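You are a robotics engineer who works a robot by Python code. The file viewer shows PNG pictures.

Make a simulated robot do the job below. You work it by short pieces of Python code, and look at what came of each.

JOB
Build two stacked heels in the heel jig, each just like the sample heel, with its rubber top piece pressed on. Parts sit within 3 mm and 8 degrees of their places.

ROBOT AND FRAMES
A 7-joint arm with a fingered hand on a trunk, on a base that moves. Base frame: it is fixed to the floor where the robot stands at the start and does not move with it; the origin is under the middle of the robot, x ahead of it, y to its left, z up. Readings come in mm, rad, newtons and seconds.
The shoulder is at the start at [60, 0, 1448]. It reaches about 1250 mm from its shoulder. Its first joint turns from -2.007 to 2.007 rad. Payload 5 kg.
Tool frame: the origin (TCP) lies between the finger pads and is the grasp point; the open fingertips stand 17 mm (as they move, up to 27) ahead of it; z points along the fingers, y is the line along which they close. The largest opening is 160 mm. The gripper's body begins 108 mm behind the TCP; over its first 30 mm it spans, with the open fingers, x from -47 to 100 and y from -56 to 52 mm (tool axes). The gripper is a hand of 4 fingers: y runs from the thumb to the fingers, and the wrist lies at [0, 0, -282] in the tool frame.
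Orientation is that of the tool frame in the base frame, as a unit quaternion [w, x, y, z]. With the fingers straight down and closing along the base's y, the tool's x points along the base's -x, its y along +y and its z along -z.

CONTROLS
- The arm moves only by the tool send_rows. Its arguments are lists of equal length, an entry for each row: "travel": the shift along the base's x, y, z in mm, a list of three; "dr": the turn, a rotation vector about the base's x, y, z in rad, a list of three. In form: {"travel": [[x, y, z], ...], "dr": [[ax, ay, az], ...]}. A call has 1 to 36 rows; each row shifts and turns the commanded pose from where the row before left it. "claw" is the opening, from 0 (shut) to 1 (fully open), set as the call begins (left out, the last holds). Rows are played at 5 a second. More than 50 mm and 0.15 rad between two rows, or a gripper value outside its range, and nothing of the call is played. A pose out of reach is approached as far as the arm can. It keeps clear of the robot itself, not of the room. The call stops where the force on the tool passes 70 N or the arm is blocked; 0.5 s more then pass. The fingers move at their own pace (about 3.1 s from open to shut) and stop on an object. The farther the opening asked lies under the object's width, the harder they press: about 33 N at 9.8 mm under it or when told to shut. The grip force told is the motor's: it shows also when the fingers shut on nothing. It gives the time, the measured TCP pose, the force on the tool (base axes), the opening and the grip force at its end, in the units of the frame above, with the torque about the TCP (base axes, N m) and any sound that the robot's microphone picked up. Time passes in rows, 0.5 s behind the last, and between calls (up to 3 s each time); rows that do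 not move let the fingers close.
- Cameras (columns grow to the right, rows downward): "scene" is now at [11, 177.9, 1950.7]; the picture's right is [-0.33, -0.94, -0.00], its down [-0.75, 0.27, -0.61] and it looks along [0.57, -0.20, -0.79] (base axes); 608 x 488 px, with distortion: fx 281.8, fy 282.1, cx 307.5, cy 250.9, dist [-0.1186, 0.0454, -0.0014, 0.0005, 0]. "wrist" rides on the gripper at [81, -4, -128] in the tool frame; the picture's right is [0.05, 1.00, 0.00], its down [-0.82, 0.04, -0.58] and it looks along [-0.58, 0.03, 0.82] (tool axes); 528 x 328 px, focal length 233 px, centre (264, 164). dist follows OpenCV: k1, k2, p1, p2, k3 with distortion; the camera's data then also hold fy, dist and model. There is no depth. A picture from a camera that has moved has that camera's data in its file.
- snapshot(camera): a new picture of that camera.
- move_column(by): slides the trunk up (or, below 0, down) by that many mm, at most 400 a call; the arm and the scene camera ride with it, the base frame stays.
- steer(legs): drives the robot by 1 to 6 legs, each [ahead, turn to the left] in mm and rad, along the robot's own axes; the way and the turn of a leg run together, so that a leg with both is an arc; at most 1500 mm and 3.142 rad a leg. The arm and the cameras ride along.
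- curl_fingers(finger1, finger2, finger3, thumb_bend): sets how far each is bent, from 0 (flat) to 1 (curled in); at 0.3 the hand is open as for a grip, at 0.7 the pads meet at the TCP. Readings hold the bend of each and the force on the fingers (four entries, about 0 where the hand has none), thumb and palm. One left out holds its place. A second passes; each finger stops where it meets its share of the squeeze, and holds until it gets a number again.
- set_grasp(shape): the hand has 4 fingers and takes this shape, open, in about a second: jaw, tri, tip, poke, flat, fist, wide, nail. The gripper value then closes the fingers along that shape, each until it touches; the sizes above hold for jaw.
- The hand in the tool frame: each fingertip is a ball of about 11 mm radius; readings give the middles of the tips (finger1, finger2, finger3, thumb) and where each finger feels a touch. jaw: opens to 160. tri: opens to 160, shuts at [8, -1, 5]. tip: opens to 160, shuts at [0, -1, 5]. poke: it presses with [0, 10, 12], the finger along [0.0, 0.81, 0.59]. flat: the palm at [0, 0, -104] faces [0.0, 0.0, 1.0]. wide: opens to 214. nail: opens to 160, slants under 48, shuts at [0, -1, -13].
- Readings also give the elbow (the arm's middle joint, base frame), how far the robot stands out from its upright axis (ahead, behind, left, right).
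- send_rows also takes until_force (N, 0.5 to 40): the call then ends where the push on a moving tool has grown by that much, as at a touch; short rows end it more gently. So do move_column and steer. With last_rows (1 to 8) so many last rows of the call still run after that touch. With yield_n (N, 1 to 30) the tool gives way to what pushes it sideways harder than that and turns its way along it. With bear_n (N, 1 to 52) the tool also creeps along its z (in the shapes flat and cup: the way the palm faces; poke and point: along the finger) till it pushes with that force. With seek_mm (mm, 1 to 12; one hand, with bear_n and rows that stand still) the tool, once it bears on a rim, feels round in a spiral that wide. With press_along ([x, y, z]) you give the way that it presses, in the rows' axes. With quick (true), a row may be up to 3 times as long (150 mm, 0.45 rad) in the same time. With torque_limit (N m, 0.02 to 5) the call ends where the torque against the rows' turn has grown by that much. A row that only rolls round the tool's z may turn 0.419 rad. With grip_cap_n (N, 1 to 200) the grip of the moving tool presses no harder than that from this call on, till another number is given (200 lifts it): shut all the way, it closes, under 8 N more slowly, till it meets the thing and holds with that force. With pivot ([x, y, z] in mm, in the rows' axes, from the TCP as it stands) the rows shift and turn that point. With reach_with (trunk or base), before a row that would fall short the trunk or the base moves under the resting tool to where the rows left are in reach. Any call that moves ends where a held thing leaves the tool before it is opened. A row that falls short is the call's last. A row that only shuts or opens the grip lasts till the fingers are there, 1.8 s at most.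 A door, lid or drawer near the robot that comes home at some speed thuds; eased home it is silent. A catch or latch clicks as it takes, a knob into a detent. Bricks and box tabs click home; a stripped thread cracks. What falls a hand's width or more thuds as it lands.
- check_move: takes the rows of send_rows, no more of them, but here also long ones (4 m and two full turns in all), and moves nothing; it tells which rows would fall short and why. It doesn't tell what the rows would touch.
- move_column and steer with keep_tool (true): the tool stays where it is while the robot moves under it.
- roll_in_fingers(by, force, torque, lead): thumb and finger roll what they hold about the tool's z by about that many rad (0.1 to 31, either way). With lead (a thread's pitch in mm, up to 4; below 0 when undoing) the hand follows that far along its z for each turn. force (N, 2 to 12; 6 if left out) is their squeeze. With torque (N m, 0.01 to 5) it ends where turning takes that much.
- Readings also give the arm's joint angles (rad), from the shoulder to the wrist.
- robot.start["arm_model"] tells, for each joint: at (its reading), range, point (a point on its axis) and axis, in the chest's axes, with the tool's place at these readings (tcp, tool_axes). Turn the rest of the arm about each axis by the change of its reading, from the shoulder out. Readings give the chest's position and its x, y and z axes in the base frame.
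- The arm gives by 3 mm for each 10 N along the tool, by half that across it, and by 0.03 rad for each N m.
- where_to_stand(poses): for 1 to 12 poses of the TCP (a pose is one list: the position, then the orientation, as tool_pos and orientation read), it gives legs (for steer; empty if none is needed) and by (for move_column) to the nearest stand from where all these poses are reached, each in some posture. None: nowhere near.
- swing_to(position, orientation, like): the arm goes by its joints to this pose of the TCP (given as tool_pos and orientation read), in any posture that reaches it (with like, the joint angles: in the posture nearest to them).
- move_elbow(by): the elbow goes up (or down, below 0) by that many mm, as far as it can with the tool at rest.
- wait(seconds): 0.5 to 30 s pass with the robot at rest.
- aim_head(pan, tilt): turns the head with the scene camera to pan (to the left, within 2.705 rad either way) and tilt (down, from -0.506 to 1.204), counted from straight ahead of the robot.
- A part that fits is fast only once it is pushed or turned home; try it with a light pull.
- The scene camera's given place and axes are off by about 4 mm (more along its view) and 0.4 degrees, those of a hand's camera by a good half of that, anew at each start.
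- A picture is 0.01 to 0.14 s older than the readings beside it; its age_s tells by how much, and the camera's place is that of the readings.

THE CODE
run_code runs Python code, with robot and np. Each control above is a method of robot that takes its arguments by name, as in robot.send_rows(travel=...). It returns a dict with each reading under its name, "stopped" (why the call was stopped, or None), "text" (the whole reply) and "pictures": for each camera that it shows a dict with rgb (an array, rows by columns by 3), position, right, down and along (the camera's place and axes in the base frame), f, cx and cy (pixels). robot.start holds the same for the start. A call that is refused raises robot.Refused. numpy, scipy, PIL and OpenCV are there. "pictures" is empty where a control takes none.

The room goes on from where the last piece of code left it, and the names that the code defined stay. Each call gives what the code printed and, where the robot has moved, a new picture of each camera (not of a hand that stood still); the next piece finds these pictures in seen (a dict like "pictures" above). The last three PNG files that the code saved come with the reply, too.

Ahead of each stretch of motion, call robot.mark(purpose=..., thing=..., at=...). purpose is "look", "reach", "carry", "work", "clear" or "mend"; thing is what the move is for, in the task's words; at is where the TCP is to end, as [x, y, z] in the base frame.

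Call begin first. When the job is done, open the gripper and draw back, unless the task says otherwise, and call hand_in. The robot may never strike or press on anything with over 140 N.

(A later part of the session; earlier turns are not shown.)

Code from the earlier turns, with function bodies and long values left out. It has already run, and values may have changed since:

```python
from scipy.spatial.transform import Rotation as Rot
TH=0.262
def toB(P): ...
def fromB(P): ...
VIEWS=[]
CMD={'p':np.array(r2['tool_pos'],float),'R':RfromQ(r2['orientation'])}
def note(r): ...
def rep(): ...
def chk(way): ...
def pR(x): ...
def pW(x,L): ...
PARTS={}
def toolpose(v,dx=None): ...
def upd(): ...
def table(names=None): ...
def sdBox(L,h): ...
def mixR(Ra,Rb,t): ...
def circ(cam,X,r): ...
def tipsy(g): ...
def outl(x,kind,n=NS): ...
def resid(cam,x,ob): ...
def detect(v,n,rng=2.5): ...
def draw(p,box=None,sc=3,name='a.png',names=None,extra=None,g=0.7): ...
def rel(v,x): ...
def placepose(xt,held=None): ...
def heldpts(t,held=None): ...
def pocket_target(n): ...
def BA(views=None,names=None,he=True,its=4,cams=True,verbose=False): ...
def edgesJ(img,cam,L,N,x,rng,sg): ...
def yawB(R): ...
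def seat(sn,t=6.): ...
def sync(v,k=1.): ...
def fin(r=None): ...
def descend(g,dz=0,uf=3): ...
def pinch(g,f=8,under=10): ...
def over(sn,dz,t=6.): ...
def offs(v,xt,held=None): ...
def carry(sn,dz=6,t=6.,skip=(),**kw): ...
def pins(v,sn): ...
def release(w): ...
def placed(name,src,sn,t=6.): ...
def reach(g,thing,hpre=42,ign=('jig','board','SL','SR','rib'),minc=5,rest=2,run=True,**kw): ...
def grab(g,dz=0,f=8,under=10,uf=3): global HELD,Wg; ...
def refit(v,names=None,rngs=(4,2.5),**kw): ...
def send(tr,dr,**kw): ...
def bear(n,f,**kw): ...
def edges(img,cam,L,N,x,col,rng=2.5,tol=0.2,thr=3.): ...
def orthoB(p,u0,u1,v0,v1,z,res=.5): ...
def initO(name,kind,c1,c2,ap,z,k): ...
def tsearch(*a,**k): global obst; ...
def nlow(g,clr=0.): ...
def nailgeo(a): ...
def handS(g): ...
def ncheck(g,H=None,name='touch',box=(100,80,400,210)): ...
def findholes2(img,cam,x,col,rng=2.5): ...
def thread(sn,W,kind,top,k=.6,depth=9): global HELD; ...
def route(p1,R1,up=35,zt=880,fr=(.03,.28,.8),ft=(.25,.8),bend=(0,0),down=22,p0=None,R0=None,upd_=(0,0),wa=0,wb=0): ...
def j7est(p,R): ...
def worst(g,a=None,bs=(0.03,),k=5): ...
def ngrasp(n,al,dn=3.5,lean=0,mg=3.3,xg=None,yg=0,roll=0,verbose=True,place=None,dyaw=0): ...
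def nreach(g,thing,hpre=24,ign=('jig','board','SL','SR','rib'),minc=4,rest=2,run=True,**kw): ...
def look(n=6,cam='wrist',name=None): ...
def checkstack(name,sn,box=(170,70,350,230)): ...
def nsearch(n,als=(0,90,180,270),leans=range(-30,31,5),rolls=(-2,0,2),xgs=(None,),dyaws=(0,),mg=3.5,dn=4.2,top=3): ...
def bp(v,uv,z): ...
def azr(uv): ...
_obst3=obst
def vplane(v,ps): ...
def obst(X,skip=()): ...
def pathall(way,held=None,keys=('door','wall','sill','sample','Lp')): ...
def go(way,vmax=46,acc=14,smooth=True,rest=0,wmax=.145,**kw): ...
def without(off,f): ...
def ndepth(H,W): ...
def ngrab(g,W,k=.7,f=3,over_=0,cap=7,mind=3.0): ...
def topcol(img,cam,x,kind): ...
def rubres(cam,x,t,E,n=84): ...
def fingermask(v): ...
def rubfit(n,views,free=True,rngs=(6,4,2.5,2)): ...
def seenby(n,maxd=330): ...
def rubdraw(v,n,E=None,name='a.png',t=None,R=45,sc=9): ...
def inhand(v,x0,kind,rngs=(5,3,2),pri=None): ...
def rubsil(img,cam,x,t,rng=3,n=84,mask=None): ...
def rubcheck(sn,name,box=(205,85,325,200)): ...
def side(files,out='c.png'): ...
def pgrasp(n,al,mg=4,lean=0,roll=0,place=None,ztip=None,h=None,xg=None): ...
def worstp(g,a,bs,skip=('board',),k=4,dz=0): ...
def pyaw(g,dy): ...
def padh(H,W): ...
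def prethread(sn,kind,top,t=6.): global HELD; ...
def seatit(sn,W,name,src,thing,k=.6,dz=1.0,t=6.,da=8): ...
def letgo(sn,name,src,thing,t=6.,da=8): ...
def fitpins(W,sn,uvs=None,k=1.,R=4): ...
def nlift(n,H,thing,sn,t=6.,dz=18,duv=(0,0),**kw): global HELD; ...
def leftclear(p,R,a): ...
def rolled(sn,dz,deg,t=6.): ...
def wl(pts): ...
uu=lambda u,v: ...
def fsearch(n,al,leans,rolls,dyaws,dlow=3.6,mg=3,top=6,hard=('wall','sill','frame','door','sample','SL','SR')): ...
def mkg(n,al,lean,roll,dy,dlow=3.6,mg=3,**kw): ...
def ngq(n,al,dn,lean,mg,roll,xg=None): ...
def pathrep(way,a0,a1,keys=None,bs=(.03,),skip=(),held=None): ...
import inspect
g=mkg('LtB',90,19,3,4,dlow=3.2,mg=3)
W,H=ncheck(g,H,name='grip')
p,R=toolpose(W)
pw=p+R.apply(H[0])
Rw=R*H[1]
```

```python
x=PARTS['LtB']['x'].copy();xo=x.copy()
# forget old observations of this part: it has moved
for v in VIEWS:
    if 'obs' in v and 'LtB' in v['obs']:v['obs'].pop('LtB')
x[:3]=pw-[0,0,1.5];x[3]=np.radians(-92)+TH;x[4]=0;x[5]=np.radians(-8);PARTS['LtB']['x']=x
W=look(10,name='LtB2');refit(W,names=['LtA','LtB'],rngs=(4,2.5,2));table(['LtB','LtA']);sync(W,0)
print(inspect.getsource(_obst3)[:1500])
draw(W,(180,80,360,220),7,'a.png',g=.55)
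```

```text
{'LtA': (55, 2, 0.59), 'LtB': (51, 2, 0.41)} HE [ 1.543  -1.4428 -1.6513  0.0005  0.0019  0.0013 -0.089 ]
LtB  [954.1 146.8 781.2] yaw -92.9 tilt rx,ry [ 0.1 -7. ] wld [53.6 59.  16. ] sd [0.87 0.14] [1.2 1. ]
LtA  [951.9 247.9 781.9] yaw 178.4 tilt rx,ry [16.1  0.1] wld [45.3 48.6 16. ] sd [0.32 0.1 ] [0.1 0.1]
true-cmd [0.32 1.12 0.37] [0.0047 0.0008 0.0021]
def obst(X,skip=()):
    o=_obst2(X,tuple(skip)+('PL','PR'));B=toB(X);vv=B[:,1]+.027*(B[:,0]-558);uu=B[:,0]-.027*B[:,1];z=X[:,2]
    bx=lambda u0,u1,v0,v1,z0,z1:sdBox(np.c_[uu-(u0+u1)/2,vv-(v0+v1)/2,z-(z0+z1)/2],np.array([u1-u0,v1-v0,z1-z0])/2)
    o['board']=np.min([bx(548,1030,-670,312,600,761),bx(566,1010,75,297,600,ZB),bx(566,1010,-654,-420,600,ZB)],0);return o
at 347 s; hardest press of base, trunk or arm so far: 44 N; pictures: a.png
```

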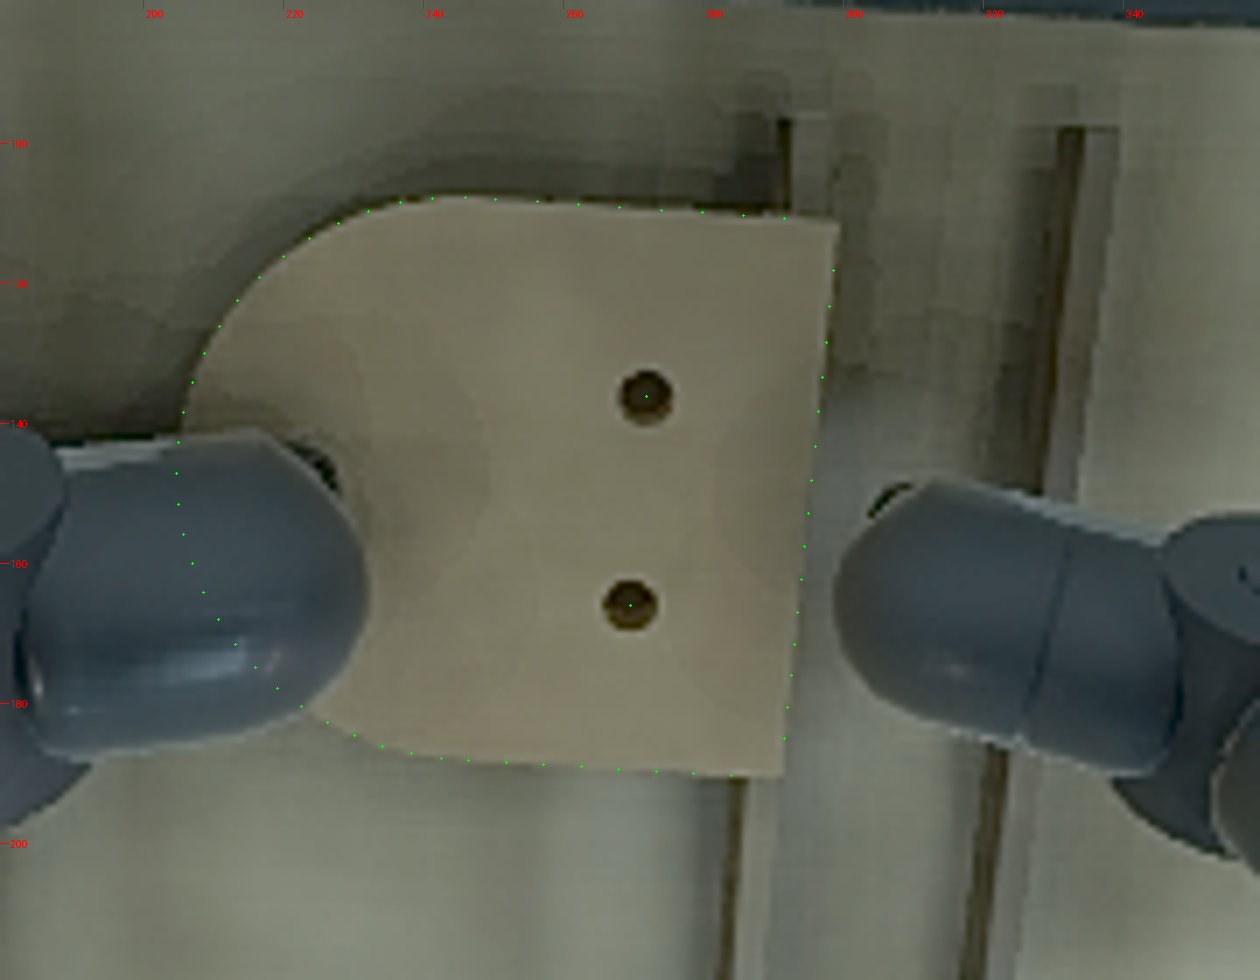

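```python
PARTS['LtB']['x'][5]=np.radians(-7.5)
def tryg(lean,roll,dy,yg,mg,dlow=3.2,n='LtB',al=90,show=4):
    g=mkg(n,al,lean,roll,dy,dlow=dlow,mg=mg);g['p']=g['p']+pR(PARTS[n]['x']).apply([0,yg,0]);g=nlow(g)
    fc,tc,fn,tn=nailgeo(g['ao']);x=PARTS[n]['x'];o=[]
    for n_ in(fn,tn):o.append(pR(x).inv().apply(g['p']+g['R'].apply([0,*n_])-x[:3]).round(1).tolist())
    print('lean',lean,'roll',roll,'dy',dy,'yg',yg,'ao %.1f'%g['ao'],'B',toB(g['p']).round(1),'nails in part frame',o);worst(g,k=show);return g
for a_ in [(19,3,4,0,1.5),(19,3,4,5,1.5),(22,3,4,5,1.5),(22,5,4,5,1.5),(22,3,10,5,1.5),(22,3,-5,5,1.5)]:tryg(*a_,show=8)
p,R=toolpose(W);worst(dict(p=p,R=R,n='LtB'),a=40,k=10)
```

```text
lean 19 roll 3 dy 4 yg 0 ao 51.5 B [955.2 159.6 775.8] nails in part frame [[17.5, 3.0, -6.3], [-44.3, -1.4, -2.8]]
    (-9.2, 'LtA', 17, [0.0, -59.0, -24.0, 17.0], [947.0, 220.0, 793.0])
    (-2.4, 'rib', 16, [0.0, -49.0, -18.0, 14.0], [949.0, 209.0, 789.0])
    (-1.9, 'LtA', 18, [0.0, -64.0, -36.0, 18.0], [943.0, 226.0, 804.0])
    (0.0, 'board', 5, [-6.0, -32.0, 0.0, 1.0], [949.0, 191.0, 771.0])
    (0.6, 'rib', 0, [0.0, 31.0, 1.0, 1.0], [956.0, 129.0, 777.0])
    (0.7, 'rib', 17, [0.0, -59.0, -24.0, 17.0], [947.0, 220.0, 793.0])
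    (1.7, 'board', 15, [0.0, -38.0, -12.0, 12.0], [951.0, 198.0, 784.0])
    (1.8, 'LtA', 16, [0.0, -49.0, -18.0, 14.0], [949.0, 209.0, 789.0])
lean 19 roll 3 dy 4 yg 5 ao 51.5 B [960.2 159.3 775.8] nails in part frame [[17.5, 8.0, -6.3], [-44.3, 3.6, -2.9]]
    (-9.1, 'LtA', 17, [0.0, -59.0, -24.0, 17.0], [952.0, 220.0, 793.0])
    (-2.4, 'rib', 16, [0.0, -49.0, -18.0, 14.0], [954.0, 209.0, 789.0])
    (-2.0, 'LtA', 18, [0.0, -64.0, -36.0, 18.0], [948.0, 226.0, 804.0])
    (0.0, 'board', 5, [-6.0, -32.0, 0.0, 1.0], [954.0, 191.0, 771.0])
    (0.7, 'rib', 0, [0.0, 31.0, 1.0, 1.0], [961.0, 128.0, 777.0])
    (0.7, 'rib', 17, [0.0, -59.0, -24.0, 17.0], [952.0, 220.0, 793.0])
    (1.7, 'board', 15, [0.0, -38.0, -12.0, 12.0], [956.0, 198.0, 784.0])
    (1.9, 'LtA', 16, [0.0, -49.0, -18.0, 14.0], [954.0, 209.0, 789.0])
lean 22 roll 3 dy 4 yg 5 ao 51.5 B [960.2 159.3 776.1] nails in part frame [[17.5, 8.1, -6.0], [-44.3, 3.6, -2.5]]
    (-9.1, 'LtA', 17, [0.0, -59.0, -24.0, 17.0], [950.0, 220.0, 793.0])
    (-2.4, 'rib', 16, [0.0, -49.0, -18.0, 14.0], [953.0, 209.0, 789.0])
    (-2.3, 'LtA', 18, [0.0, -64.0, -36.0, 18.0], [946.0, 226.0, 804.0])
    (0.0, 'board', 5, [-6.0, -32.0, 0.0, 1.0], [954.0, 191.0, 771.0])
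    (0.5, 'rib', 17, [0.0, -59.0, -24.0, 17.0], [950.0, 220.0, 793.0])
    (0.8, 'rib', 0, [0.0, 31.0, 1.0, 1.0], [961.0, 128.0, 778.0])
    (1.8, 'board', 15, [0.0, -38.0, -12.0, 12.0], [955.0, 198.0, 784.0])
    (1.9, 'LtA', 16, [0.0, -49.0, -18.0, 14.0], [953.0, 209.0, 789.0])
lean 22 roll 5 dy 4 yg 5 ao 51.5 B [960.2 159.2 775. ] nails in part frame [[17.3, 8.0, -8.2], [-44.3, 3.6, -2.6]]
    (-7.9, 'LtA', 17, [0.0, -59.0, -24.0, 17.0], [950.0, 219.0, 794.0])
    (-1.7, 'rib', 16, [0.0, -49.0, -18.0, 14.0], [953.0, 209.0, 789.0])
    (-1.0, 'LtA', 18, [0.0, -64.0, -36.0, 18.0], [946.0, 225.0, 805.0])
    (0.0, 'board', 5, [-6.0, -32.0, 0.0, 1.0], [954.0, 191.0, 771.0])
    (0.2, 'rib', 6, [0.0, 36.0, -9.0, 10.0], [958.0, 123.0, 785.0])
    (0.7, 'rib', 0, [0.0, 31.0, 1.0, 1.0], [961.0, 128.0, 775.0])
    (2.0, 'board', 15, [0.0, -38.0, -12.0, 12.0], [955.0, 198.0, 784.0])
    (2.2, 'board', 1, [0.0, -31.0, 1.0, 1.0], [960.0, 190.0, 773.0])
lean 22 roll 3 dy 10 yg 5 ao 51.5 B [960.5 159.4 776. ] nails in part frame [[17.0, 11.5, -6.1], [-44.0, 0.7, -2.6]]
    (-7.9, 'LtA', 17, [0.0, -59.0, -24.0, 17.0], [945.0, 219.0, 793.0])
    (-2.1, 'rib', 16, [0.0, -49.0, -18.0, 14.0], [948.0, 208.0, 789.0])
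    (-2.0, 'LtA', 18, [0.0, -64.0, -36.0, 18.0], [940.0, 224.0, 804.0])
    (0.0, 'board', 5, [-6.0, -32.0, 0.0, 1.0], [951.0, 190.0, 771.0])
    (0.2, 'rib', 17, [0.0, -59.0, -24.0, 17.0], [945.0, 219.0, 793.0])
    (0.4, 'rib', 0, [0.0, 31.0, 1.0, 1.0], [965.0, 129.0, 777.0])
    (1.8, 'board', 15, [0.0, -38.0, -12.0, 12.0], [952.0, 197.0, 784.0])
    (2.1, 'board', 1, [0.0, -31.0, 1.0, 1.0], [957.0, 190.0, 773.0])
lean 22 roll 3 dy -5 yg 5 ao 51.5 B [959.8 159.3 776.2] nails in part frame [[17.6, 2.8, -5.9], [-44.2, 8.1, -2.4]]
    (-9.9, 'LtA', 17, [0.0, -59.0, -24.0, 17.0], [959.0, 221.0, 793.0])
    (-2.5, 'rib', 16, [0.0, -49.0, -18.0, 14.0], [960.0, 210.0, 789.0])
    (-2.4, 'LtA', 18, [0.0, -64.0, -36.0, 18.0], [955.0, 227.0, 804.0])
    (0.0, 'board', 5, [-6.0, -32.0, 0.0, 1.0], [958.0, 191.0, 771.0])
    (0.8, 'rib', 0, [0.0, 31.0, 1.0, 1.0], [956.0, 129.0, 778.0])
    (0.8, 'rib', 17, [0.0, -59.0, -24.0, 17.0], [959.0, 221.0, 793.0])
    (1.2, 'LtA', 16, [0.0, -49.0, -18.0, 14.0], [960.0, 210.0, 789.0])
    (1.8, 'board', 15, [0.0, -38.0, -12.0, 12.0], [961.0, 198.0, 784.0])
    (3.7, 'rib', 17, [0.0, -54.0, -24.0, 17.0], [947.0, 207.0, 797.0])
    (4.5, 'LtA', 17, [0.0, -54.0, -24.0, 17.0], [947.0, 207.0, 797.0])
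    (4.8, 'LtA', 18, [0.0, -60.0, -36.0, 18.0], [943.0, 214.0, 807.0])
    (7.1, 'board', 5, [-6.0, -25.0, -3.0, 1.0], [947.0, 176.0, 778.0])
    (7.1, 'board', 15, [0.0, -32.0, -14.0, 12.0], [950.0, 184.0, 789.0])
    (7.3, 'rib', 3, [-5.0, 25.0, -3.0, 1.0], [947.0, 126.0, 784.0])
    (8.0, 'rib', 0, [0.0, 24.0, -2.0, 1.0], [952.0, 127.0, 785.0])
    (8.9, 'board', 16, [0.0, -43.0, -19.0, 14.0], [949.0, 195.0, 793.0])
    (10.4, 'wall', 54, [81.0, -4.0, -135.0, 28.0], [986.0, 170.0, 933.0])
    (11.7, 'LtA', 19, [0.0, -66.0, -48.0, 19.0], [940.0, 222.0, 818.0])
at 347 s; hardest press of base, trunk or arm so far: 44 N; pictures: none, as the robot has not moved
```

```python
robot.mark(purpose="mend",thing="tan lift, third layer of the right heel",at=(CMD['p']+fromB([-60,-8,0])).tolist())
d=fromB([-4,-1.2,0]);r=note(robot.send_rows(travel=[d.tolist()]*3+[[0,0,0]],dr=[[0,0,0]]*4,bear_n=3,press_along=[0,0,-1]));CMD['p']=np.r_[(CMD['p']+3*d)[:2],r['tool_pos'][2]];rep();fin();print(r['stopped'])
W=look(6,name='drag1');upd();draw(W,(100,60,400,220),4.2,'a.png',g=.55)
```

```text
B [940.3 147.2 779.6] err [-0.6  1.4  0. ] [0.003 0.002 0.002] F [0.5, 1.8, 3.4] gap 41.1 grip 0.2 j [-1.121, 1.611, -1.424, 1.731, 1.747, 1.098, 0.927] 
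 tips [[29.5, 125.4, -15.4], [-0.2, 31.6, -12.2], [-29.9, 125.9, -15.3], [0.4, -34.3, -14.2]] ff [0.0, 0.0, 0.1, 0.0, 3.6, 0.0] bend [0.01, 0.64, 0.01, 0.5] touch [None, None, None, [-7.4, -25.7, -1.0]] t 348.4
None
at 348 s; hardest press of base, trunk or arm so far: 44 N; pictures: scene, wrist, a.png
```

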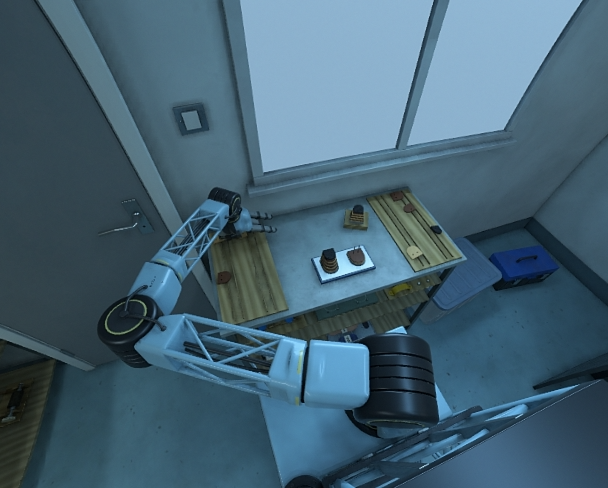

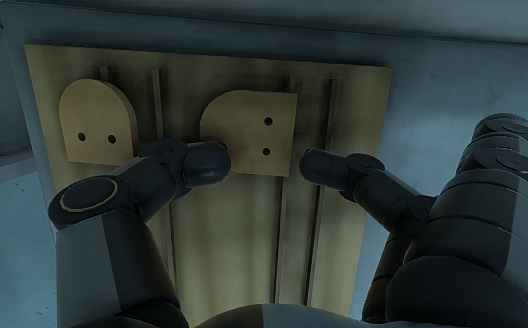

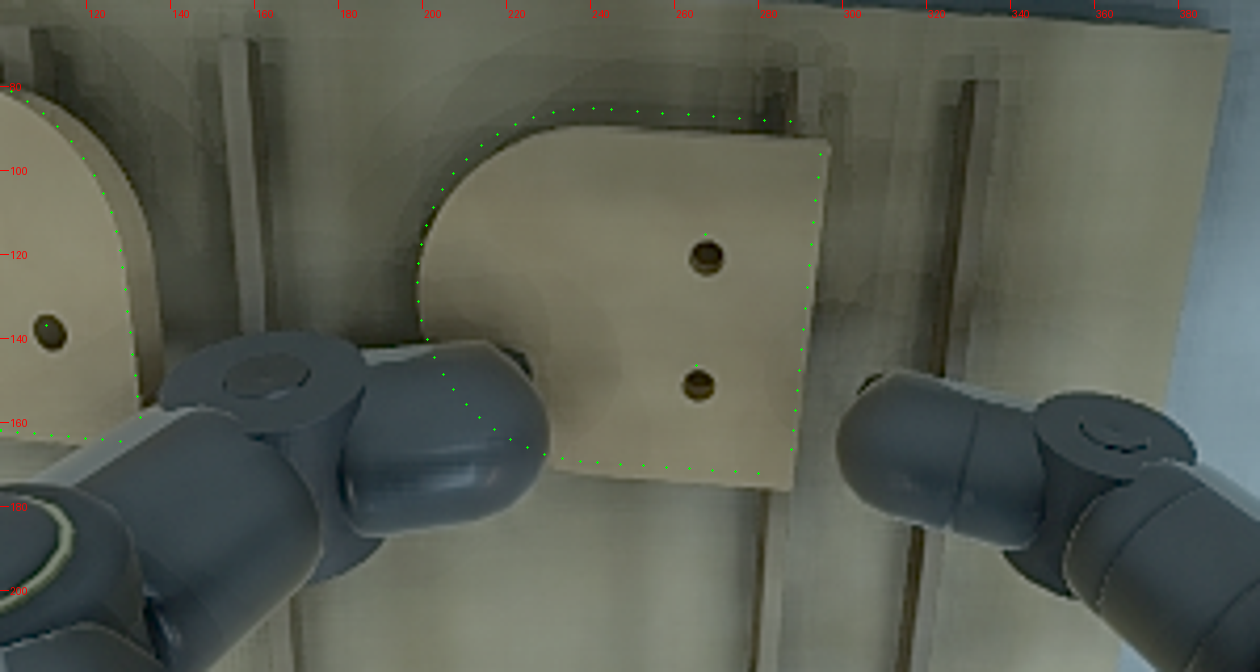

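```python
def forget(n):
    for v in VIEWS:
        if 'obs' in v and n in v['obs']:v['obs'].pop(n)
forget('LtB');refit(W,names=['LtA','LtB'],rngs=(6,4,2.5));table(['LtB','LtA']);sync(W,0)
x=PARTS['LtB']['x'].copy();x[4]=0;x[5]=np.radians(-7.5)
def padpose(x,al,lean,roll,at,a=16,r=10.):
    fc=nailgeo(a)[0]
    R=pR(x)*Rot.from_euler('z',np.radians(al))*Rot.from_euler('x',np.pi)*Rot.from_euler('x',np.radians(roll))*Rot.from_euler('y',np.radians(lean))
    return dict(p=pW(x,np.array([at[0],at[1],r]))-R.apply([0,*fc]),R=R,n='none',ao=a)
for lean,roll in((19,10),(21,11),(21,13)):
    gd=padpose(x,90,lean,roll,(-13,-1));print(lean,roll,toB(gd['p']).round(1),np.degrees((gd['R']*CMD['R'].inv()).as_rotvec()).round(1));worst(gd,k=12)
```

```text
{'LtA': (78, 2, 0.51), 'LtB': (65, 2, 0.88)} HE [ 1.5547 -1.4425 -1.6512  0.0005  0.0019  0.0013 -0.0774]
LtB  [952.6 147.1 783.9] yaw -92.3 tilt rx,ry [ 6.1 -9.2] wld [53.5 59.1 16.1] sd [0.75 0.15] [1.  1.1]
LtA  [951.8 247.8 781.9] yaw 178.5 tilt rx,ry [16.1  0.1] wld [45.3 48.7 16. ] sd [0.32 0.09] [0.1 0.1]
true-cmd [0.12 1.93 0.59] [0.005  0.0014 0.0013]
19 10 [956.9 179.7 781.3] [ 8.6  2.2 -0.3]
    (-0.1, 'LtB', 6, [0.0, 18.0, -12.0, 10.0], [952.0, 161.0, 792.0])
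    (0.9, 'LtB', 3, [-5.0, 13.0, -3.0, 1.0], [951.0, 167.0, 782.0])
    (1.0, 'board', 25, [-30.0, 124.0, -13.0, 10.0], [919.0, 58.0, 778.0])
    (1.3, 'LtA', 17, [0.0, -42.0, -24.0, 17.0], [951.0, 221.0, 806.0])
    (1.3, 'LtB', 7, [0.0, 30.0, -18.0, 12.0], [950.0, 149.0, 797.0])
    (5.4, 'LtA', 16, [0.0, -31.0, -19.0, 14.0], [952.0, 210.0, 800.0])
    (6.9, 'wall', 54, [81.0, -4.0, -135.0, 28.0], [989.0, 176.0, 935.0])
    (9.0, 'rib', 15, [0.0, -20.0, -14.0, 12.0], [953.0, 199.0, 795.0])
    (9.3, 'rib', 16, [0.0, -31.0, -19.0, 14.0], [952.0, 210.0, 800.0])
    (9.9, 'board', 34, [-30.0, 113.0, -26.0, 12.0], [916.0, 68.0, 791.0])
    (11.4, 'LtA', 18, [0.0, -51.0, -36.0, 18.0], [947.0, 229.0, 817.0])
    (11.6, 'board', 3, [-5.0, 13.0, -3.0, 1.0], [951.0, 167.0, 782.0])
21 11 [957.3 179.8 781.8] [10.1  0.5 -0.2]
    (-1.2, 'board', 25, [-30.0, 124.0, -13.0, 10.0], [920.0, 58.0, 775.0])
    (-0.1, 'LtB', 6, [0.0, 18.0, -12.0, 10.0], [952.0, 161.0, 792.0])
    (0.9, 'LtB', 3, [-5.0, 13.0, -3.0, 1.0], [951.0, 167.0, 782.0])
    (1.0, 'LtB', 7, [0.0, 30.0, -18.0, 12.0], [950.0, 149.0, 797.0])
    (2.2, 'LtA', 17, [0.0, -42.0, -24.0, 17.0], [950.0, 221.0, 807.0])
    (6.0, 'LtA', 16, [0.0, -31.0, -19.0, 14.0], [952.0, 210.0, 801.0])
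    (7.1, 'board', 34, [-30.0, 113.0, -26.0, 12.0], [915.0, 68.0, 789.0])
    (9.6, 'rib', 15, [0.0, -20.0, -14.0, 12.0], [953.0, 199.0, 796.0])
    (10.1, 'rib', 16, [0.0, -31.0, -19.0, 14.0], [952.0, 210.0, 801.0])
    (11.1, 'rib', 8, [0.0, 42.0, -24.0, 14.0], [947.0, 137.0, 802.0])
    (11.6, 'board', 3, [-5.0, 13.0, -3.0, 1.0], [951.0, 167.0, 782.0])
    (11.9, 'wall', 54, [81.0, -4.0, -135.0, 28.0], [984.0, 173.0, 937.0])
21 13 [957.4 180.2 782.5] [12.   0.9 -0.3]
    (-3.5, 'board', 25, [-30.0, 124.0, -13.0, 10.0], [920.0, 59.0, 772.0])
    (-0.1, 'LtB', 6, [0.0, 18.0, -12.0, 10.0], [952.0, 161.0, 792.0])
    (0.5, 'LtB', 7, [0.0, 30.0, -18.0, 12.0], [950.0, 149.0, 796.0])
    (1.2, 'LtB', 3, [-5.0, 13.0, -3.0, 1.0], [951.0, 168.0, 783.0])
    (3.8, 'board', 34, [-30.0, 113.0, -26.0, 12.0], [915.0, 68.0, 785.0])
    (4.4, 'LtA', 17, [0.0, -42.0, -24.0, 17.0], [950.0, 221.0, 809.0])
    (7.4, 'LtA', 16, [0.0, -31.0, -19.0, 14.0], [952.0, 210.0, 803.0])
    (10.2, 'rib', 8, [0.0, 42.0, -24.0, 14.0], [947.0, 136.0, 801.0])
    (10.8, 'rib', 15, [0.0, -20.0, -14.0, 12.0], [953.0, 199.0, 797.0])
    (11.8, 'board', 3, [-5.0, 13.0, -3.0, 1.0], [951.0, 168.0, 783.0])
    (11.8, 'rib', 16, [0.0, -31.0, -19.0, 14.0], [952.0, 210.0, 803.0])
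    (12.0, 'wall', 54, [81.0, -4.0, -135.0, 28.0], [984.0, 168.0, 937.0])
at 348 s; hardest press of base, trunk or arm so far: 44 N; pictures: none, as the robot has not moved
```

```python
x=PARTS['LtB']['x'].copy();x[:3]=fromB([953.5,147,781.2]);x[4]=0;x[5]=np.radians(-7.5);PARTS['LtB']['x']=x;forget('LtB')
gd=padpose(x,90,19.5,9,(-8,0));worst(gd,k=6)
way=[(CMD['p']+fromB([2,2,7]),CMD['R']),(gd['p']+[0,0,7],gd['R'])]
pathrep(way,41,16,skip=())
sync(W,.6)
robot.mark(purpose="mend",thing="tan lift, third layer of the right heel",at=gd['p'].tolist())
r=go(way,vmax=9,acc=4,wmax=.045,claw=16/160);fin()
r=go([(gd['p']-[0,0,2.5],gd['R'])],vmax=3,acc=3,until_force=2);fin()
W=look(6,name='drag2');upd();draw(W,(100,60,400,220),4.2,'a.png',g=.55)
```

```text
(-0.5, 'LtB', 6, [0.0, 18.0, -12.0, 10.0], [954.0, 156.0, 790.0])
    (-0.2, 'LtB', 3, [-5.0, 13.0, -3.0, 1.0], [952.0, 162.0, 780.0])
    (0.4, 'LtA', 17, [0.0, -42.0, -24.0, 17.0], [952.0, 216.0, 803.0])
    (1.2, 'LtB', 7, [0.0, 30.0, -18.0, 12.0], [951.0, 144.0, 795.0])
    (4.7, 'board', 25, [-30.0, 124.0, -13.0, 10.0], [921.0, 52.0, 778.0])
    (6.3, 'wall', 54, [81.0, -4.0, -135.0, 28.0], [990.0, 173.0, 933.0])
[('LtB', (-2.1, 0.0, 5)), ('LtA', (4.0, 1.0, 16)), ('rib', (4.3, 0.0, 17)), ('wall', (6.3, 1.0, 54)), ('board', (6.4, 0.0, 15)), ('sill', (21.0, 0.67, 32))]
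true-cmd [0.12 1.93 0.59] [0.005  0.0014 0.0013]
B [957.7 173.9 785.8] err [-1.  -0.5 -0.2] [-0.005 -0.003  0.004] F [0.0, -1.6, -0.5] gap 17.5 grip 0.1 j [-1.084, 1.571, -1.393, 1.696, 1.82, 1.126, 0.918] 
 tips [[29.5, 117.7, -10.2], [0.8, 17.0, -12.3], [-29.5, 120.9, -13.1], [-0.2, -22.9, -13.3]] ff [0.0, 0.0, 0.0, 0.0, 0.0, 0.0] bend [0.05, 0.72, 0.03, 0.55] touch None t 350.2
STOPPED stopped in row 4: the force on the tool changed by as much as was asked; the commanded pose now lies on the row's line, as far along as the tool got
B [958.1 174.6 780.6] err [-0.6  0.2  0. ] [-0.004 -0.003  0.006] F [-0.5, 0.2, 1.3] gap 15.7 grip 0.0 j [-1.082, 1.573, -1.384, 1.695, 1.824, 1.119, 0.916] 
 tips [[29.5, 124.5, -15.3], [0.0, 18.3, -11.5], [-30.4, 122.0, -12.4], [0.2, -21.0, -14.2]] ff [0.0, 1.2, 0.1, 0.1, 0.1, 0.0] bend [0.01, 0.71, 0.03, 0.57] touch [None, [-6.1, 22.3, -2.1], None, None] t 351.5
at 352 s; hardest press of base, trunk or arm so far: 44 N; pictures: scene, wrist, a.png
```

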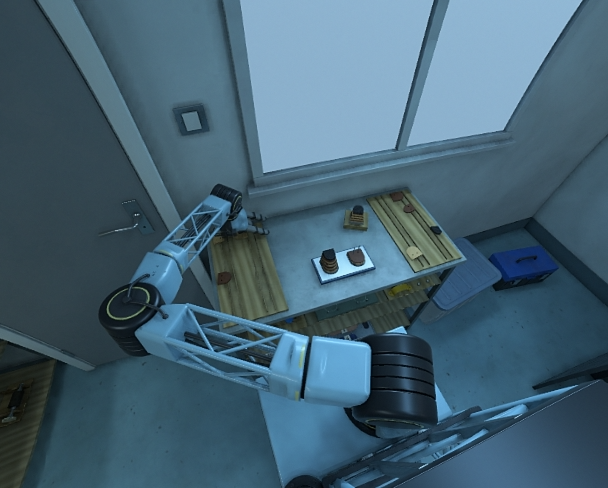

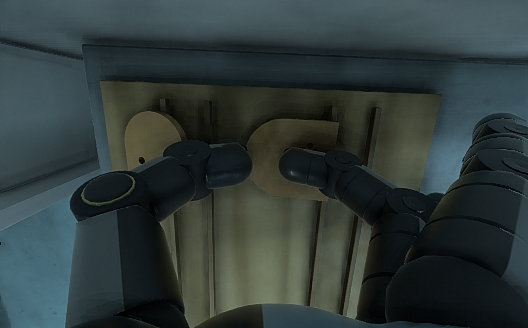

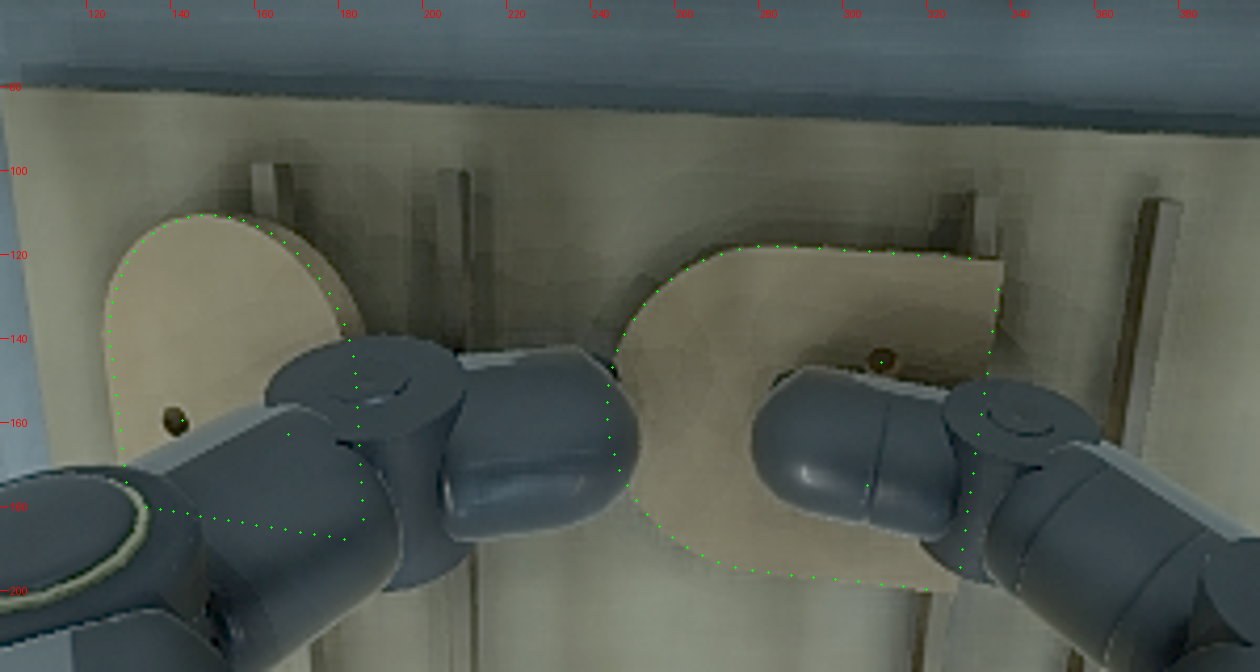

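```python
robot.mark(purpose="mend",thing="tan lift, third layer of the right heel",at=(CMD['p']+fromB([-65,-10,0])).tolist())
d=fromB([-3.7,-1.0,0]);r=note(robot.send_rows(travel=[d.tolist()]*3+[[0,0,0]],dr=[[0,0,0]]*4,bear_n=3,press_along=[0,0,-1]));CMD['p']=np.r_[(CMD['p']+3*d)[:2],r['tool_pos'][2]];rep();fin();print(r['stopped'])
W=look(6,name='drag3');upd();draw(W,(100,60,400,220),4.2,'a.png',g=.55)
```

```text
B [948.4 171.3 781. ] err [ 0.8 -0.1  0. ] [-0.004 -0.005  0.006] F [1.4, -0.5, 3.2] gap 15.7 grip 0.0 j [-1.096, 1.566, -1.377, 1.728, 1.831, 1.115, 0.894] 
 tips [[29.5, 124.5, -15.3], [0.0, 18.3, -11.5], [-30.4, 122.0, -12.4], [0.2, -21.0, -14.2]] ff [0.0, 2.6, 0.0, 0.1, 0.1, 0.0] bend [0.01, 0.71, 0.03, 0.57] touch [None, [-6.6, 20.8, -2.8], None, None] t 352.5
None
at 353 s; hardest press of base, trunk or arm so far: 44 N; pictures: scene, wrist, a.png
```

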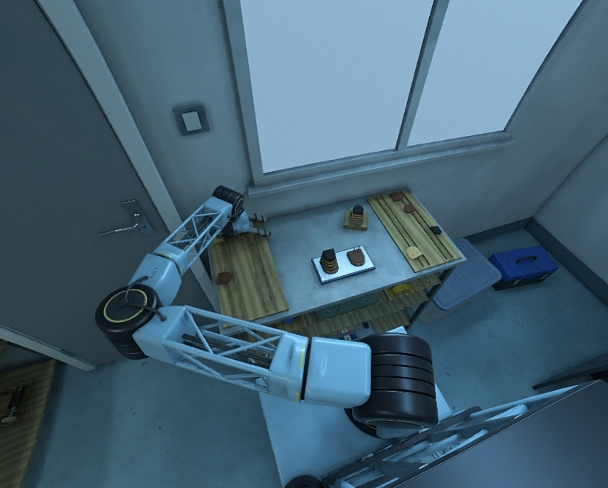

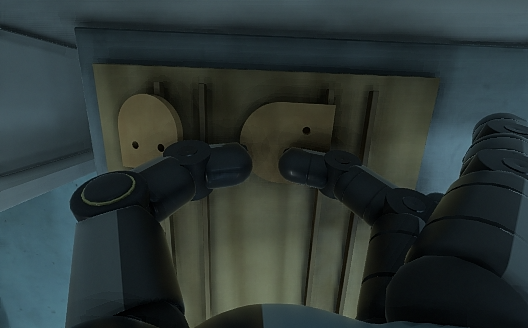

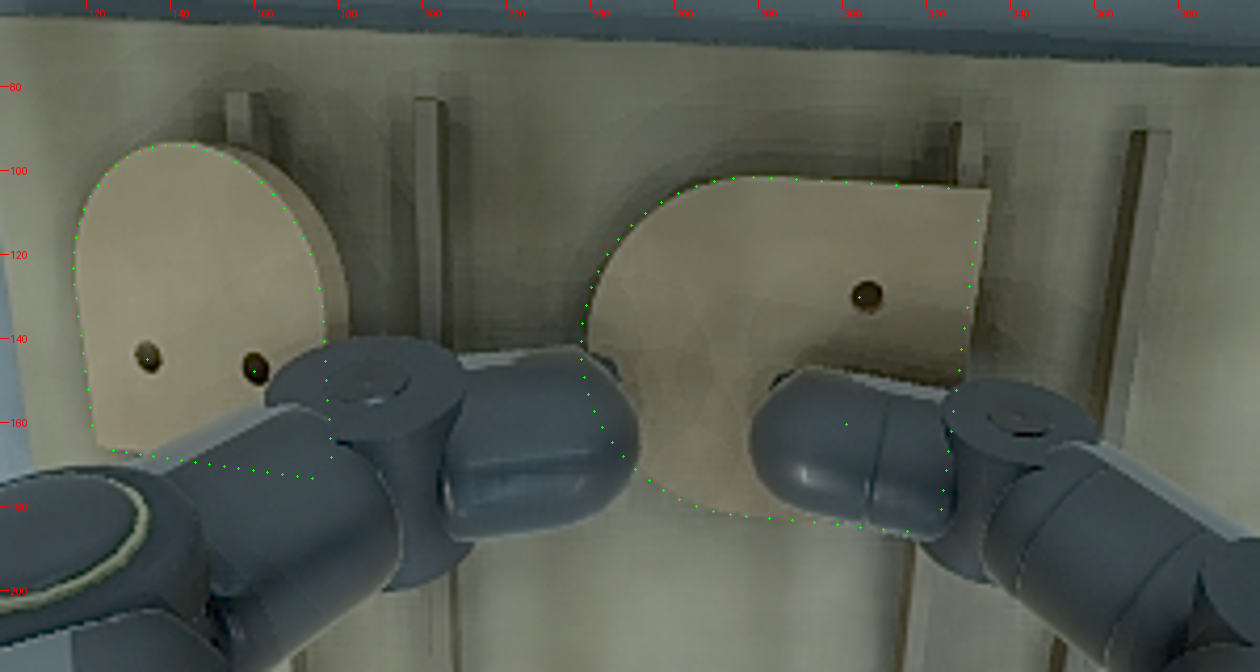

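```python
forget('LtB');refit(W,names=['LtA','LtB'],rngs=(4,2.5));table(['LtB','LtA']);sync(W,0)
x=PARTS['LtB']['x'].copy();x[2]=781.2;x[4]=0;x[5]=np.radians(-7.5);PARTS['LtB']['x']=x;forget('LtB')
def idlepose(c,psi,roll,lean,tip=(29.6,124.5,-15.3),r=10.,a=16):
    R=Rot.from_euler('z',TH+np.radians(psi))*Rot.from_euler('x',np.pi)*Rot.from_euler('x',np.radians(roll))*Rot.from_euler('y',np.radians(lean))
    return dict(p=c+[0,0,r]-R.apply(tip),R=R,n='none',ao=a)
c=pW(x,np.array([-9.,0,0]))
for psi,roll,lean in((40,8,-4),(50,8,-4)):
    gd=idlepose(c,psi,roll,lean);print(psi,toB(gd['p']).round(1),'wrist',toB(gd['p']+gd['R'].apply([0,0,-282])).round(0),j7est(gd['p'],gd['R']));worst(gd,k=8)
    g2=dict(gd);g2['p']=gd['p']+fromB([-65,-9,0]);worst(g2,k=4)
gd=idlepose(c,42,8,-4)
R0=CMD['R'];rv=(gd['R']*R0.inv()).as_rotvec();Rt=lambda t:Rot.from_rotvec(rv*t)*R0
way=[(CMD['p']+fromB([-10,0,24]),Rt(.03)),(fromB([895,195,830]),Rt(.5)),(gd['p']+[0,0,22],Rt(.98)),(gd['p']+[0,0,7],gd['R'])]
pathrep(way,16,16);chk(way+[(gd['p']+fromB([-65,-9,0]),gd['R'])])
```

```text
{'LtA': (59, 1, 0.51)} HE [ 1.5529 -1.4446 -1.6512  0.0005  0.0019  0.0013 -0.077 ]
LtB  [953.5 147.  781.2] yaw -92.3 tilt rx,ry [ 0.  -7.5] wld [53.5 59.1 16.1] sd [0.75 0.15] [1.  1.1]
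LtA  [951.8 247.8 781.9] yaw 178.5 tilt rx,ry [16.1  0.1] wld [45.3 48.7 16. ] sd [0.31 0.09] [0.1 0.1]
true-cmd [ 0.58  0.37 -0.82] [-0.0038 -0.0053  0.0041]
40 [850.  232.1 794.3] wrist [ 890.  215. 1073.] (1.1877083701125404, -0.32477536815261665)
    (-2.8, 'LtB', 24, [30.0, 124.0, -13.0, 10.0], [953.0, 157.0, 788.0])
    (7.5, 'board', 24, [30.0, 124.0, -13.0, 10.0], [953.0, 157.0, 788.0])
    (8.2, 'rib', 25, [-30.0, 124.0, -13.0, 10.0], [908.0, 118.0, 792.0])
    (11.5, 'LtB', 26, [30.0, 113.0, -26.0, 12.0], [948.0, 164.0, 802.0])
    (11.6, 'board', 25, [-30.0, 124.0, -13.0, 10.0], [908.0, 118.0, 792.0])
    (14.2, 'LtB', 25, [-30.0, 124.0, -13.0, 10.0], [908.0, 118.0, 792.0])
    (15.0, 'rib', 24, [30.0, 124.0, -13.0, 10.0], [953.0, 157.0, 788.0])
    (16.8, 'rib', 6, [0.0, 18.0, -12.0, 10.0], [863.0, 218.0, 804.0])
    (4.7, 'rib', 25, [-30.0, 124.0, -13.0, 10.0], [843.0, 109.0, 792.0])
    (6.0, 'rib', 24, [30.0, 124.0, -13.0, 10.0], [888.0, 148.0, 788.0])
    (7.5, 'board', 24, [30.0, 124.0, -13.0, 10.0], [888.0, 148.0, 788.0])
    (11.6, 'board', 25, [-30.0, 124.0, -13.0, 10.0], [843.0, 109.0, 792.0])
50 [838.3 212.9 794.3] wrist [ 881.  203. 1073.] (1.0015196117400649, -0.31311953497957445)
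    (-2.8, 'LtB', 24, [30.0, 124.0, -13.0, 10.0], [953.0, 157.0, 788.0])
    (5.1, 'rib', 25, [-30.0, 124.0, -13.0, 10.0], [915.0, 111.0, 792.0])
    (7.5, 'board', 24, [30.0, 124.0, -13.0, 10.0], [953.0, 157.0, 788.0])
    (11.3, 'LtB', 26, [30.0, 113.0, -26.0, 12.0], [947.0, 163.0, 802.0])
    (11.6, 'board', 25, [-30.0, 124.0, -13.0, 10.0], [915.0, 111.0, 792.0])
    (14.9, 'rib', 24, [30.0, 124.0, -13.0, 10.0], [953.0, 157.0, 788.0])
    (15.1, 'LtB', 25, [-30.0, 124.0, -13.0, 10.0], [915.0, 111.0, 792.0])
    (18.4, 'rib', 2, [5.0, 13.0, -3.0, 1.0], [852.0, 209.0, 795.0])
    (5.0, 'rib', 25, [-30.0, 124.0, -13.0, 10.0], [850.0, 102.0, 792.0])
    (5.9, 'rib', 24, [30.0, 124.0, -13.0, 10.0], [888.0, 148.0, 788.0])
    (7.5, 'board', 24, [30.0, 124.0, -13.0, 10.0], [888.0, 148.0, 788.0])
    (11.6, 'board', 25, [-30.0, 124.0, -13.0, 10.0], [850.0, 102.0, 792.0])
[('LtB', (1.1, 0.0, 6)), ('LtA', (4.0, 0.0, 17)), ('board', (8.3, 0.0, 25)), ('rib', (9.4, 0.0, 7)), ('wall', (17.3, 0.0, 54)), ('sill', (19.0, 0.32, 30)), ('door', (34.6, 1.0, 54))]
every row is in reach
fingertips at the last pose, as now bent (base frame): [[821.0, 372.0, 787.0], [715.0, 405.0, 802.0], [786.0, 323.0, 789.0], [683.0, 426.0, 809.0]]
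at 353 s; hardest press of base, trunk or arm so far: 44 N; pictures: scene, wrist
```

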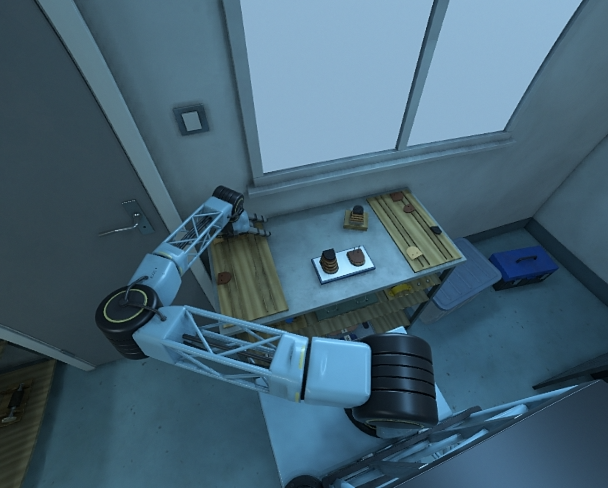

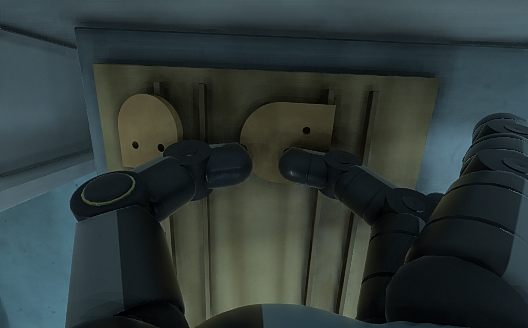

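```python
gd=idlepose(c,46,8,-4)
R0=CMD['R'];rv=(gd['R']*R0.inv()).as_rotvec();Rt=lambda t:Rot.from_rotvec(rv*t)*R0
way=[(CMD['p']+fromB([-10,0,24]),Rt(.03)),(fromB([892,193,830]),Rt(.5)),(gd['p']+[0,0,22],Rt(.98)),(gd['p']+[0,0,7],gd['R'])]
pathrep(way,16,16)
robot.mark(purpose="mend",thing="tan lift, third layer of the right heel",at=gd['p'].tolist())
r=go(way,vmax=22,acc=7,wmax=.12);fin()
r=go([(gd['p']-[0,0,3],gd['R'])],vmax=3,acc=3,until_force=1.8);fin()
W=look(6,name='drag4');upd();draw(W,(300,0,528,220),5,'a.png',g=.55)
```

```text
[('LtB', (1.1, 0.0, 6)), ('LtA', (4.0, 0.0, 17)), ('board', (8.3, 0.0, 25)), ('rib', (9.4, 0.0, 7)), ('wall', (17.3, 0.0, 54)), ('sill', (19.0, 0.31, 30)), ('door', (37.0, 1.0, 54)), ('Lb2', (40.9, 1.0, 17))]
B [842.6 221.6 798.6] err [-0.   0.8 -2.7] [-0.001  0.004  0.   ] F [-0.7, -0.7, 0.2] gap 16.2 grip 0.1 j [-1.075, 1.492, -1.363, 1.613, 1.464, 1.517, 0.239] 
 tips [[29.5, 124.5, -15.3], [-0.2, 18.8, -11.2], [-29.7, 121.5, -12.9], [0.2, -21.0, -14.2]] ff [0.0, 0.1, 0.0, 0.1, 0.0, 0.0] bend [0.01, 0.71, 0.03, 0.57] touch None t 355.4
STOPPED stopped in row 4: the force on the tool changed by as much as was asked; the commanded pose now lies on the row's line, as far along as the tool got
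B [844.7 220.7 793.1] err [ 2.1 -0.1  0. ] [-0.002 -0.002 -0.   ] F [0.7, -0.6, 1.2] gap 16.2 grip 0.2 j [-1.073, 1.494, -1.356, 1.611, 1.468, 1.504, 0.241] 
 tips [[29.5, 124.5, -15.3], [-0.2, 18.8, -11.2], [-29.7, 121.5, -12.9], [0.2, -21.0, -14.2]] ff [0.9, 0.0, 0.1, 0.0, 0.0, 0.0] bend [0.01, 0.71, 0.03, 0.57] touch [[30.1, 127.2, -6.1], None, None, None] t 356.8
at 357 s; hardest press of base, trunk or arm so far: 44 N; pictures: scene, wrist, a.png
```

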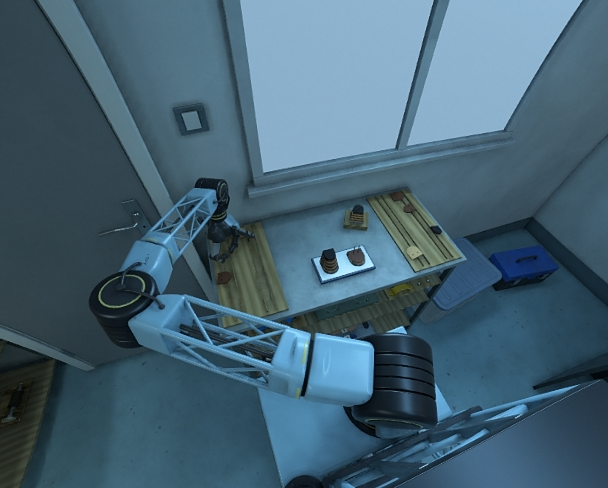

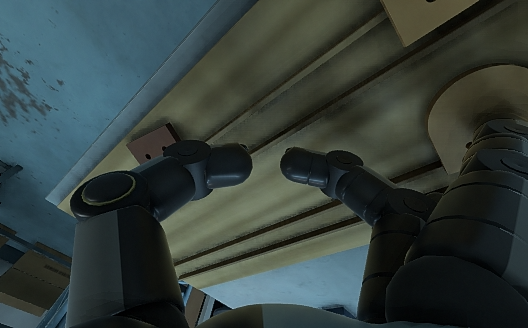

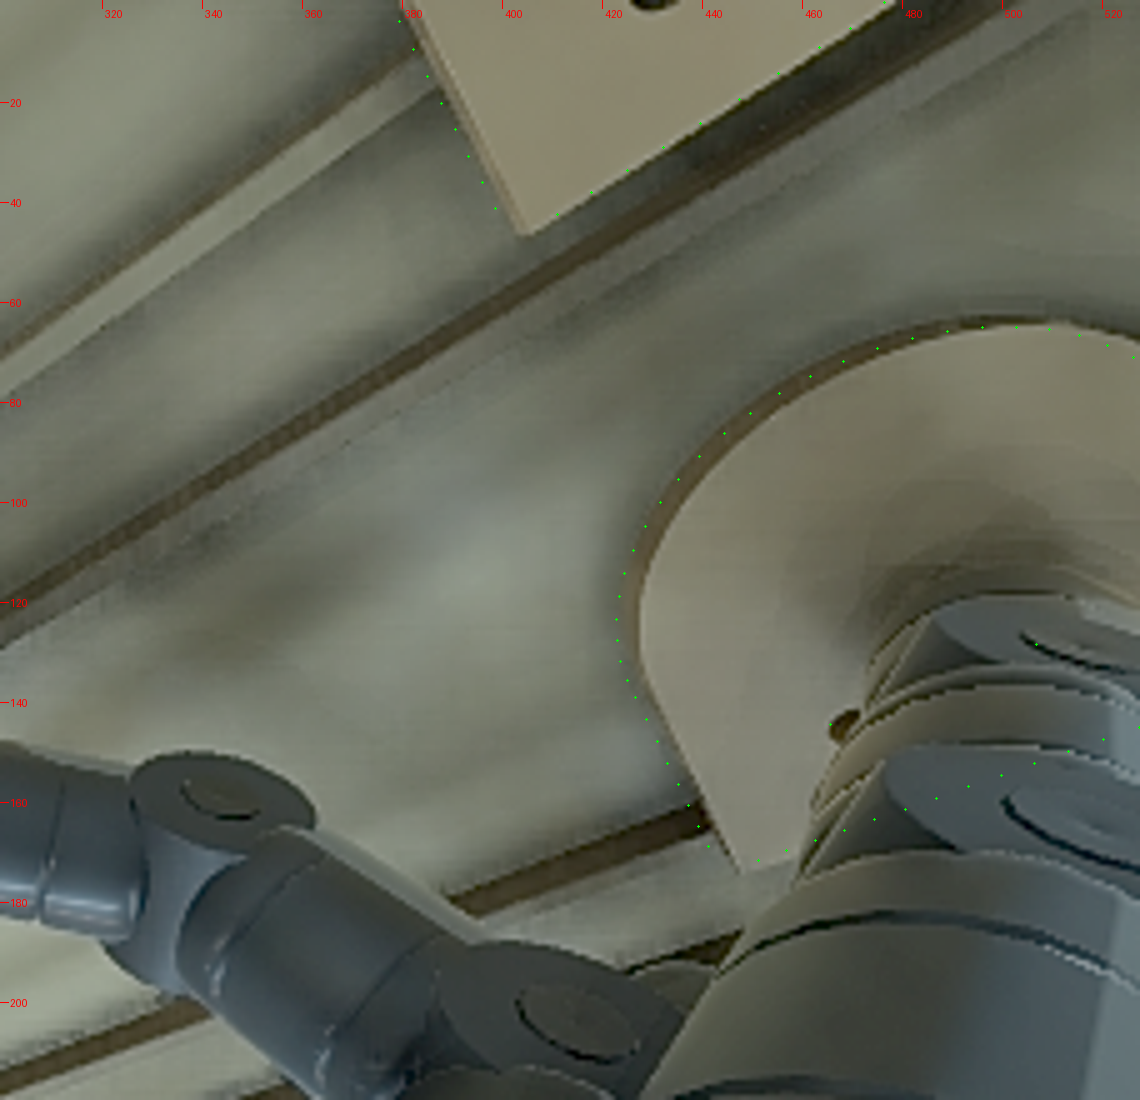

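```python
robot.mark(purpose="mend",thing="tan lift, third layer of the right heel",at=(CMD['p']+fromB([-66,-9,0])).tolist())
ds=[fromB(q) for q in([-2,-1,0],[-4,-2,0],[-5,-2,0],[-4,-1.5,0],[0,0,0])]
r=note(robot.send_rows(travel=[d.tolist() for d in ds],dr=[[0,0,0]]*len(ds),bear_n=2.5,press_along=[0,0,-1]));CMD['p']=np.r_[(CMD['p']+sum(ds))[:2],r['tool_pos'][2]];rep();fin();print(r['stopped'])
W=look(6,name='drag5');upd();draw(W,(300,0,528,220),5,'a.png',g=.55)
```

```text
B [826.7 214.6 793. ] err [-0.9  0.3  0. ] [ 0.    -0.005  0.002] F [0.1, 0.7, 3.4] gap 16.2 grip 0.1 j [-1.096, 1.485, -1.349, 1.665, 1.466, 1.489, 0.208] 
 tips [[30.6, 125.1, -15.5], [-0.2, 18.8, -11.2], [-29.7, 121.5, -12.9], [0.2, -21.0, -14.2]] ff [2.6, 0.0, 0.0, 0.1, 0.0, 0.0] bend [0.0, 0.71, 0.03, 0.57] touch [[29.8, 128.5, -6.7], None, None, None] t 358.3
None
at 358 s; hardest press of base, trunk or arm so far: 44 N; pictures: scene, wrist, a.png
```

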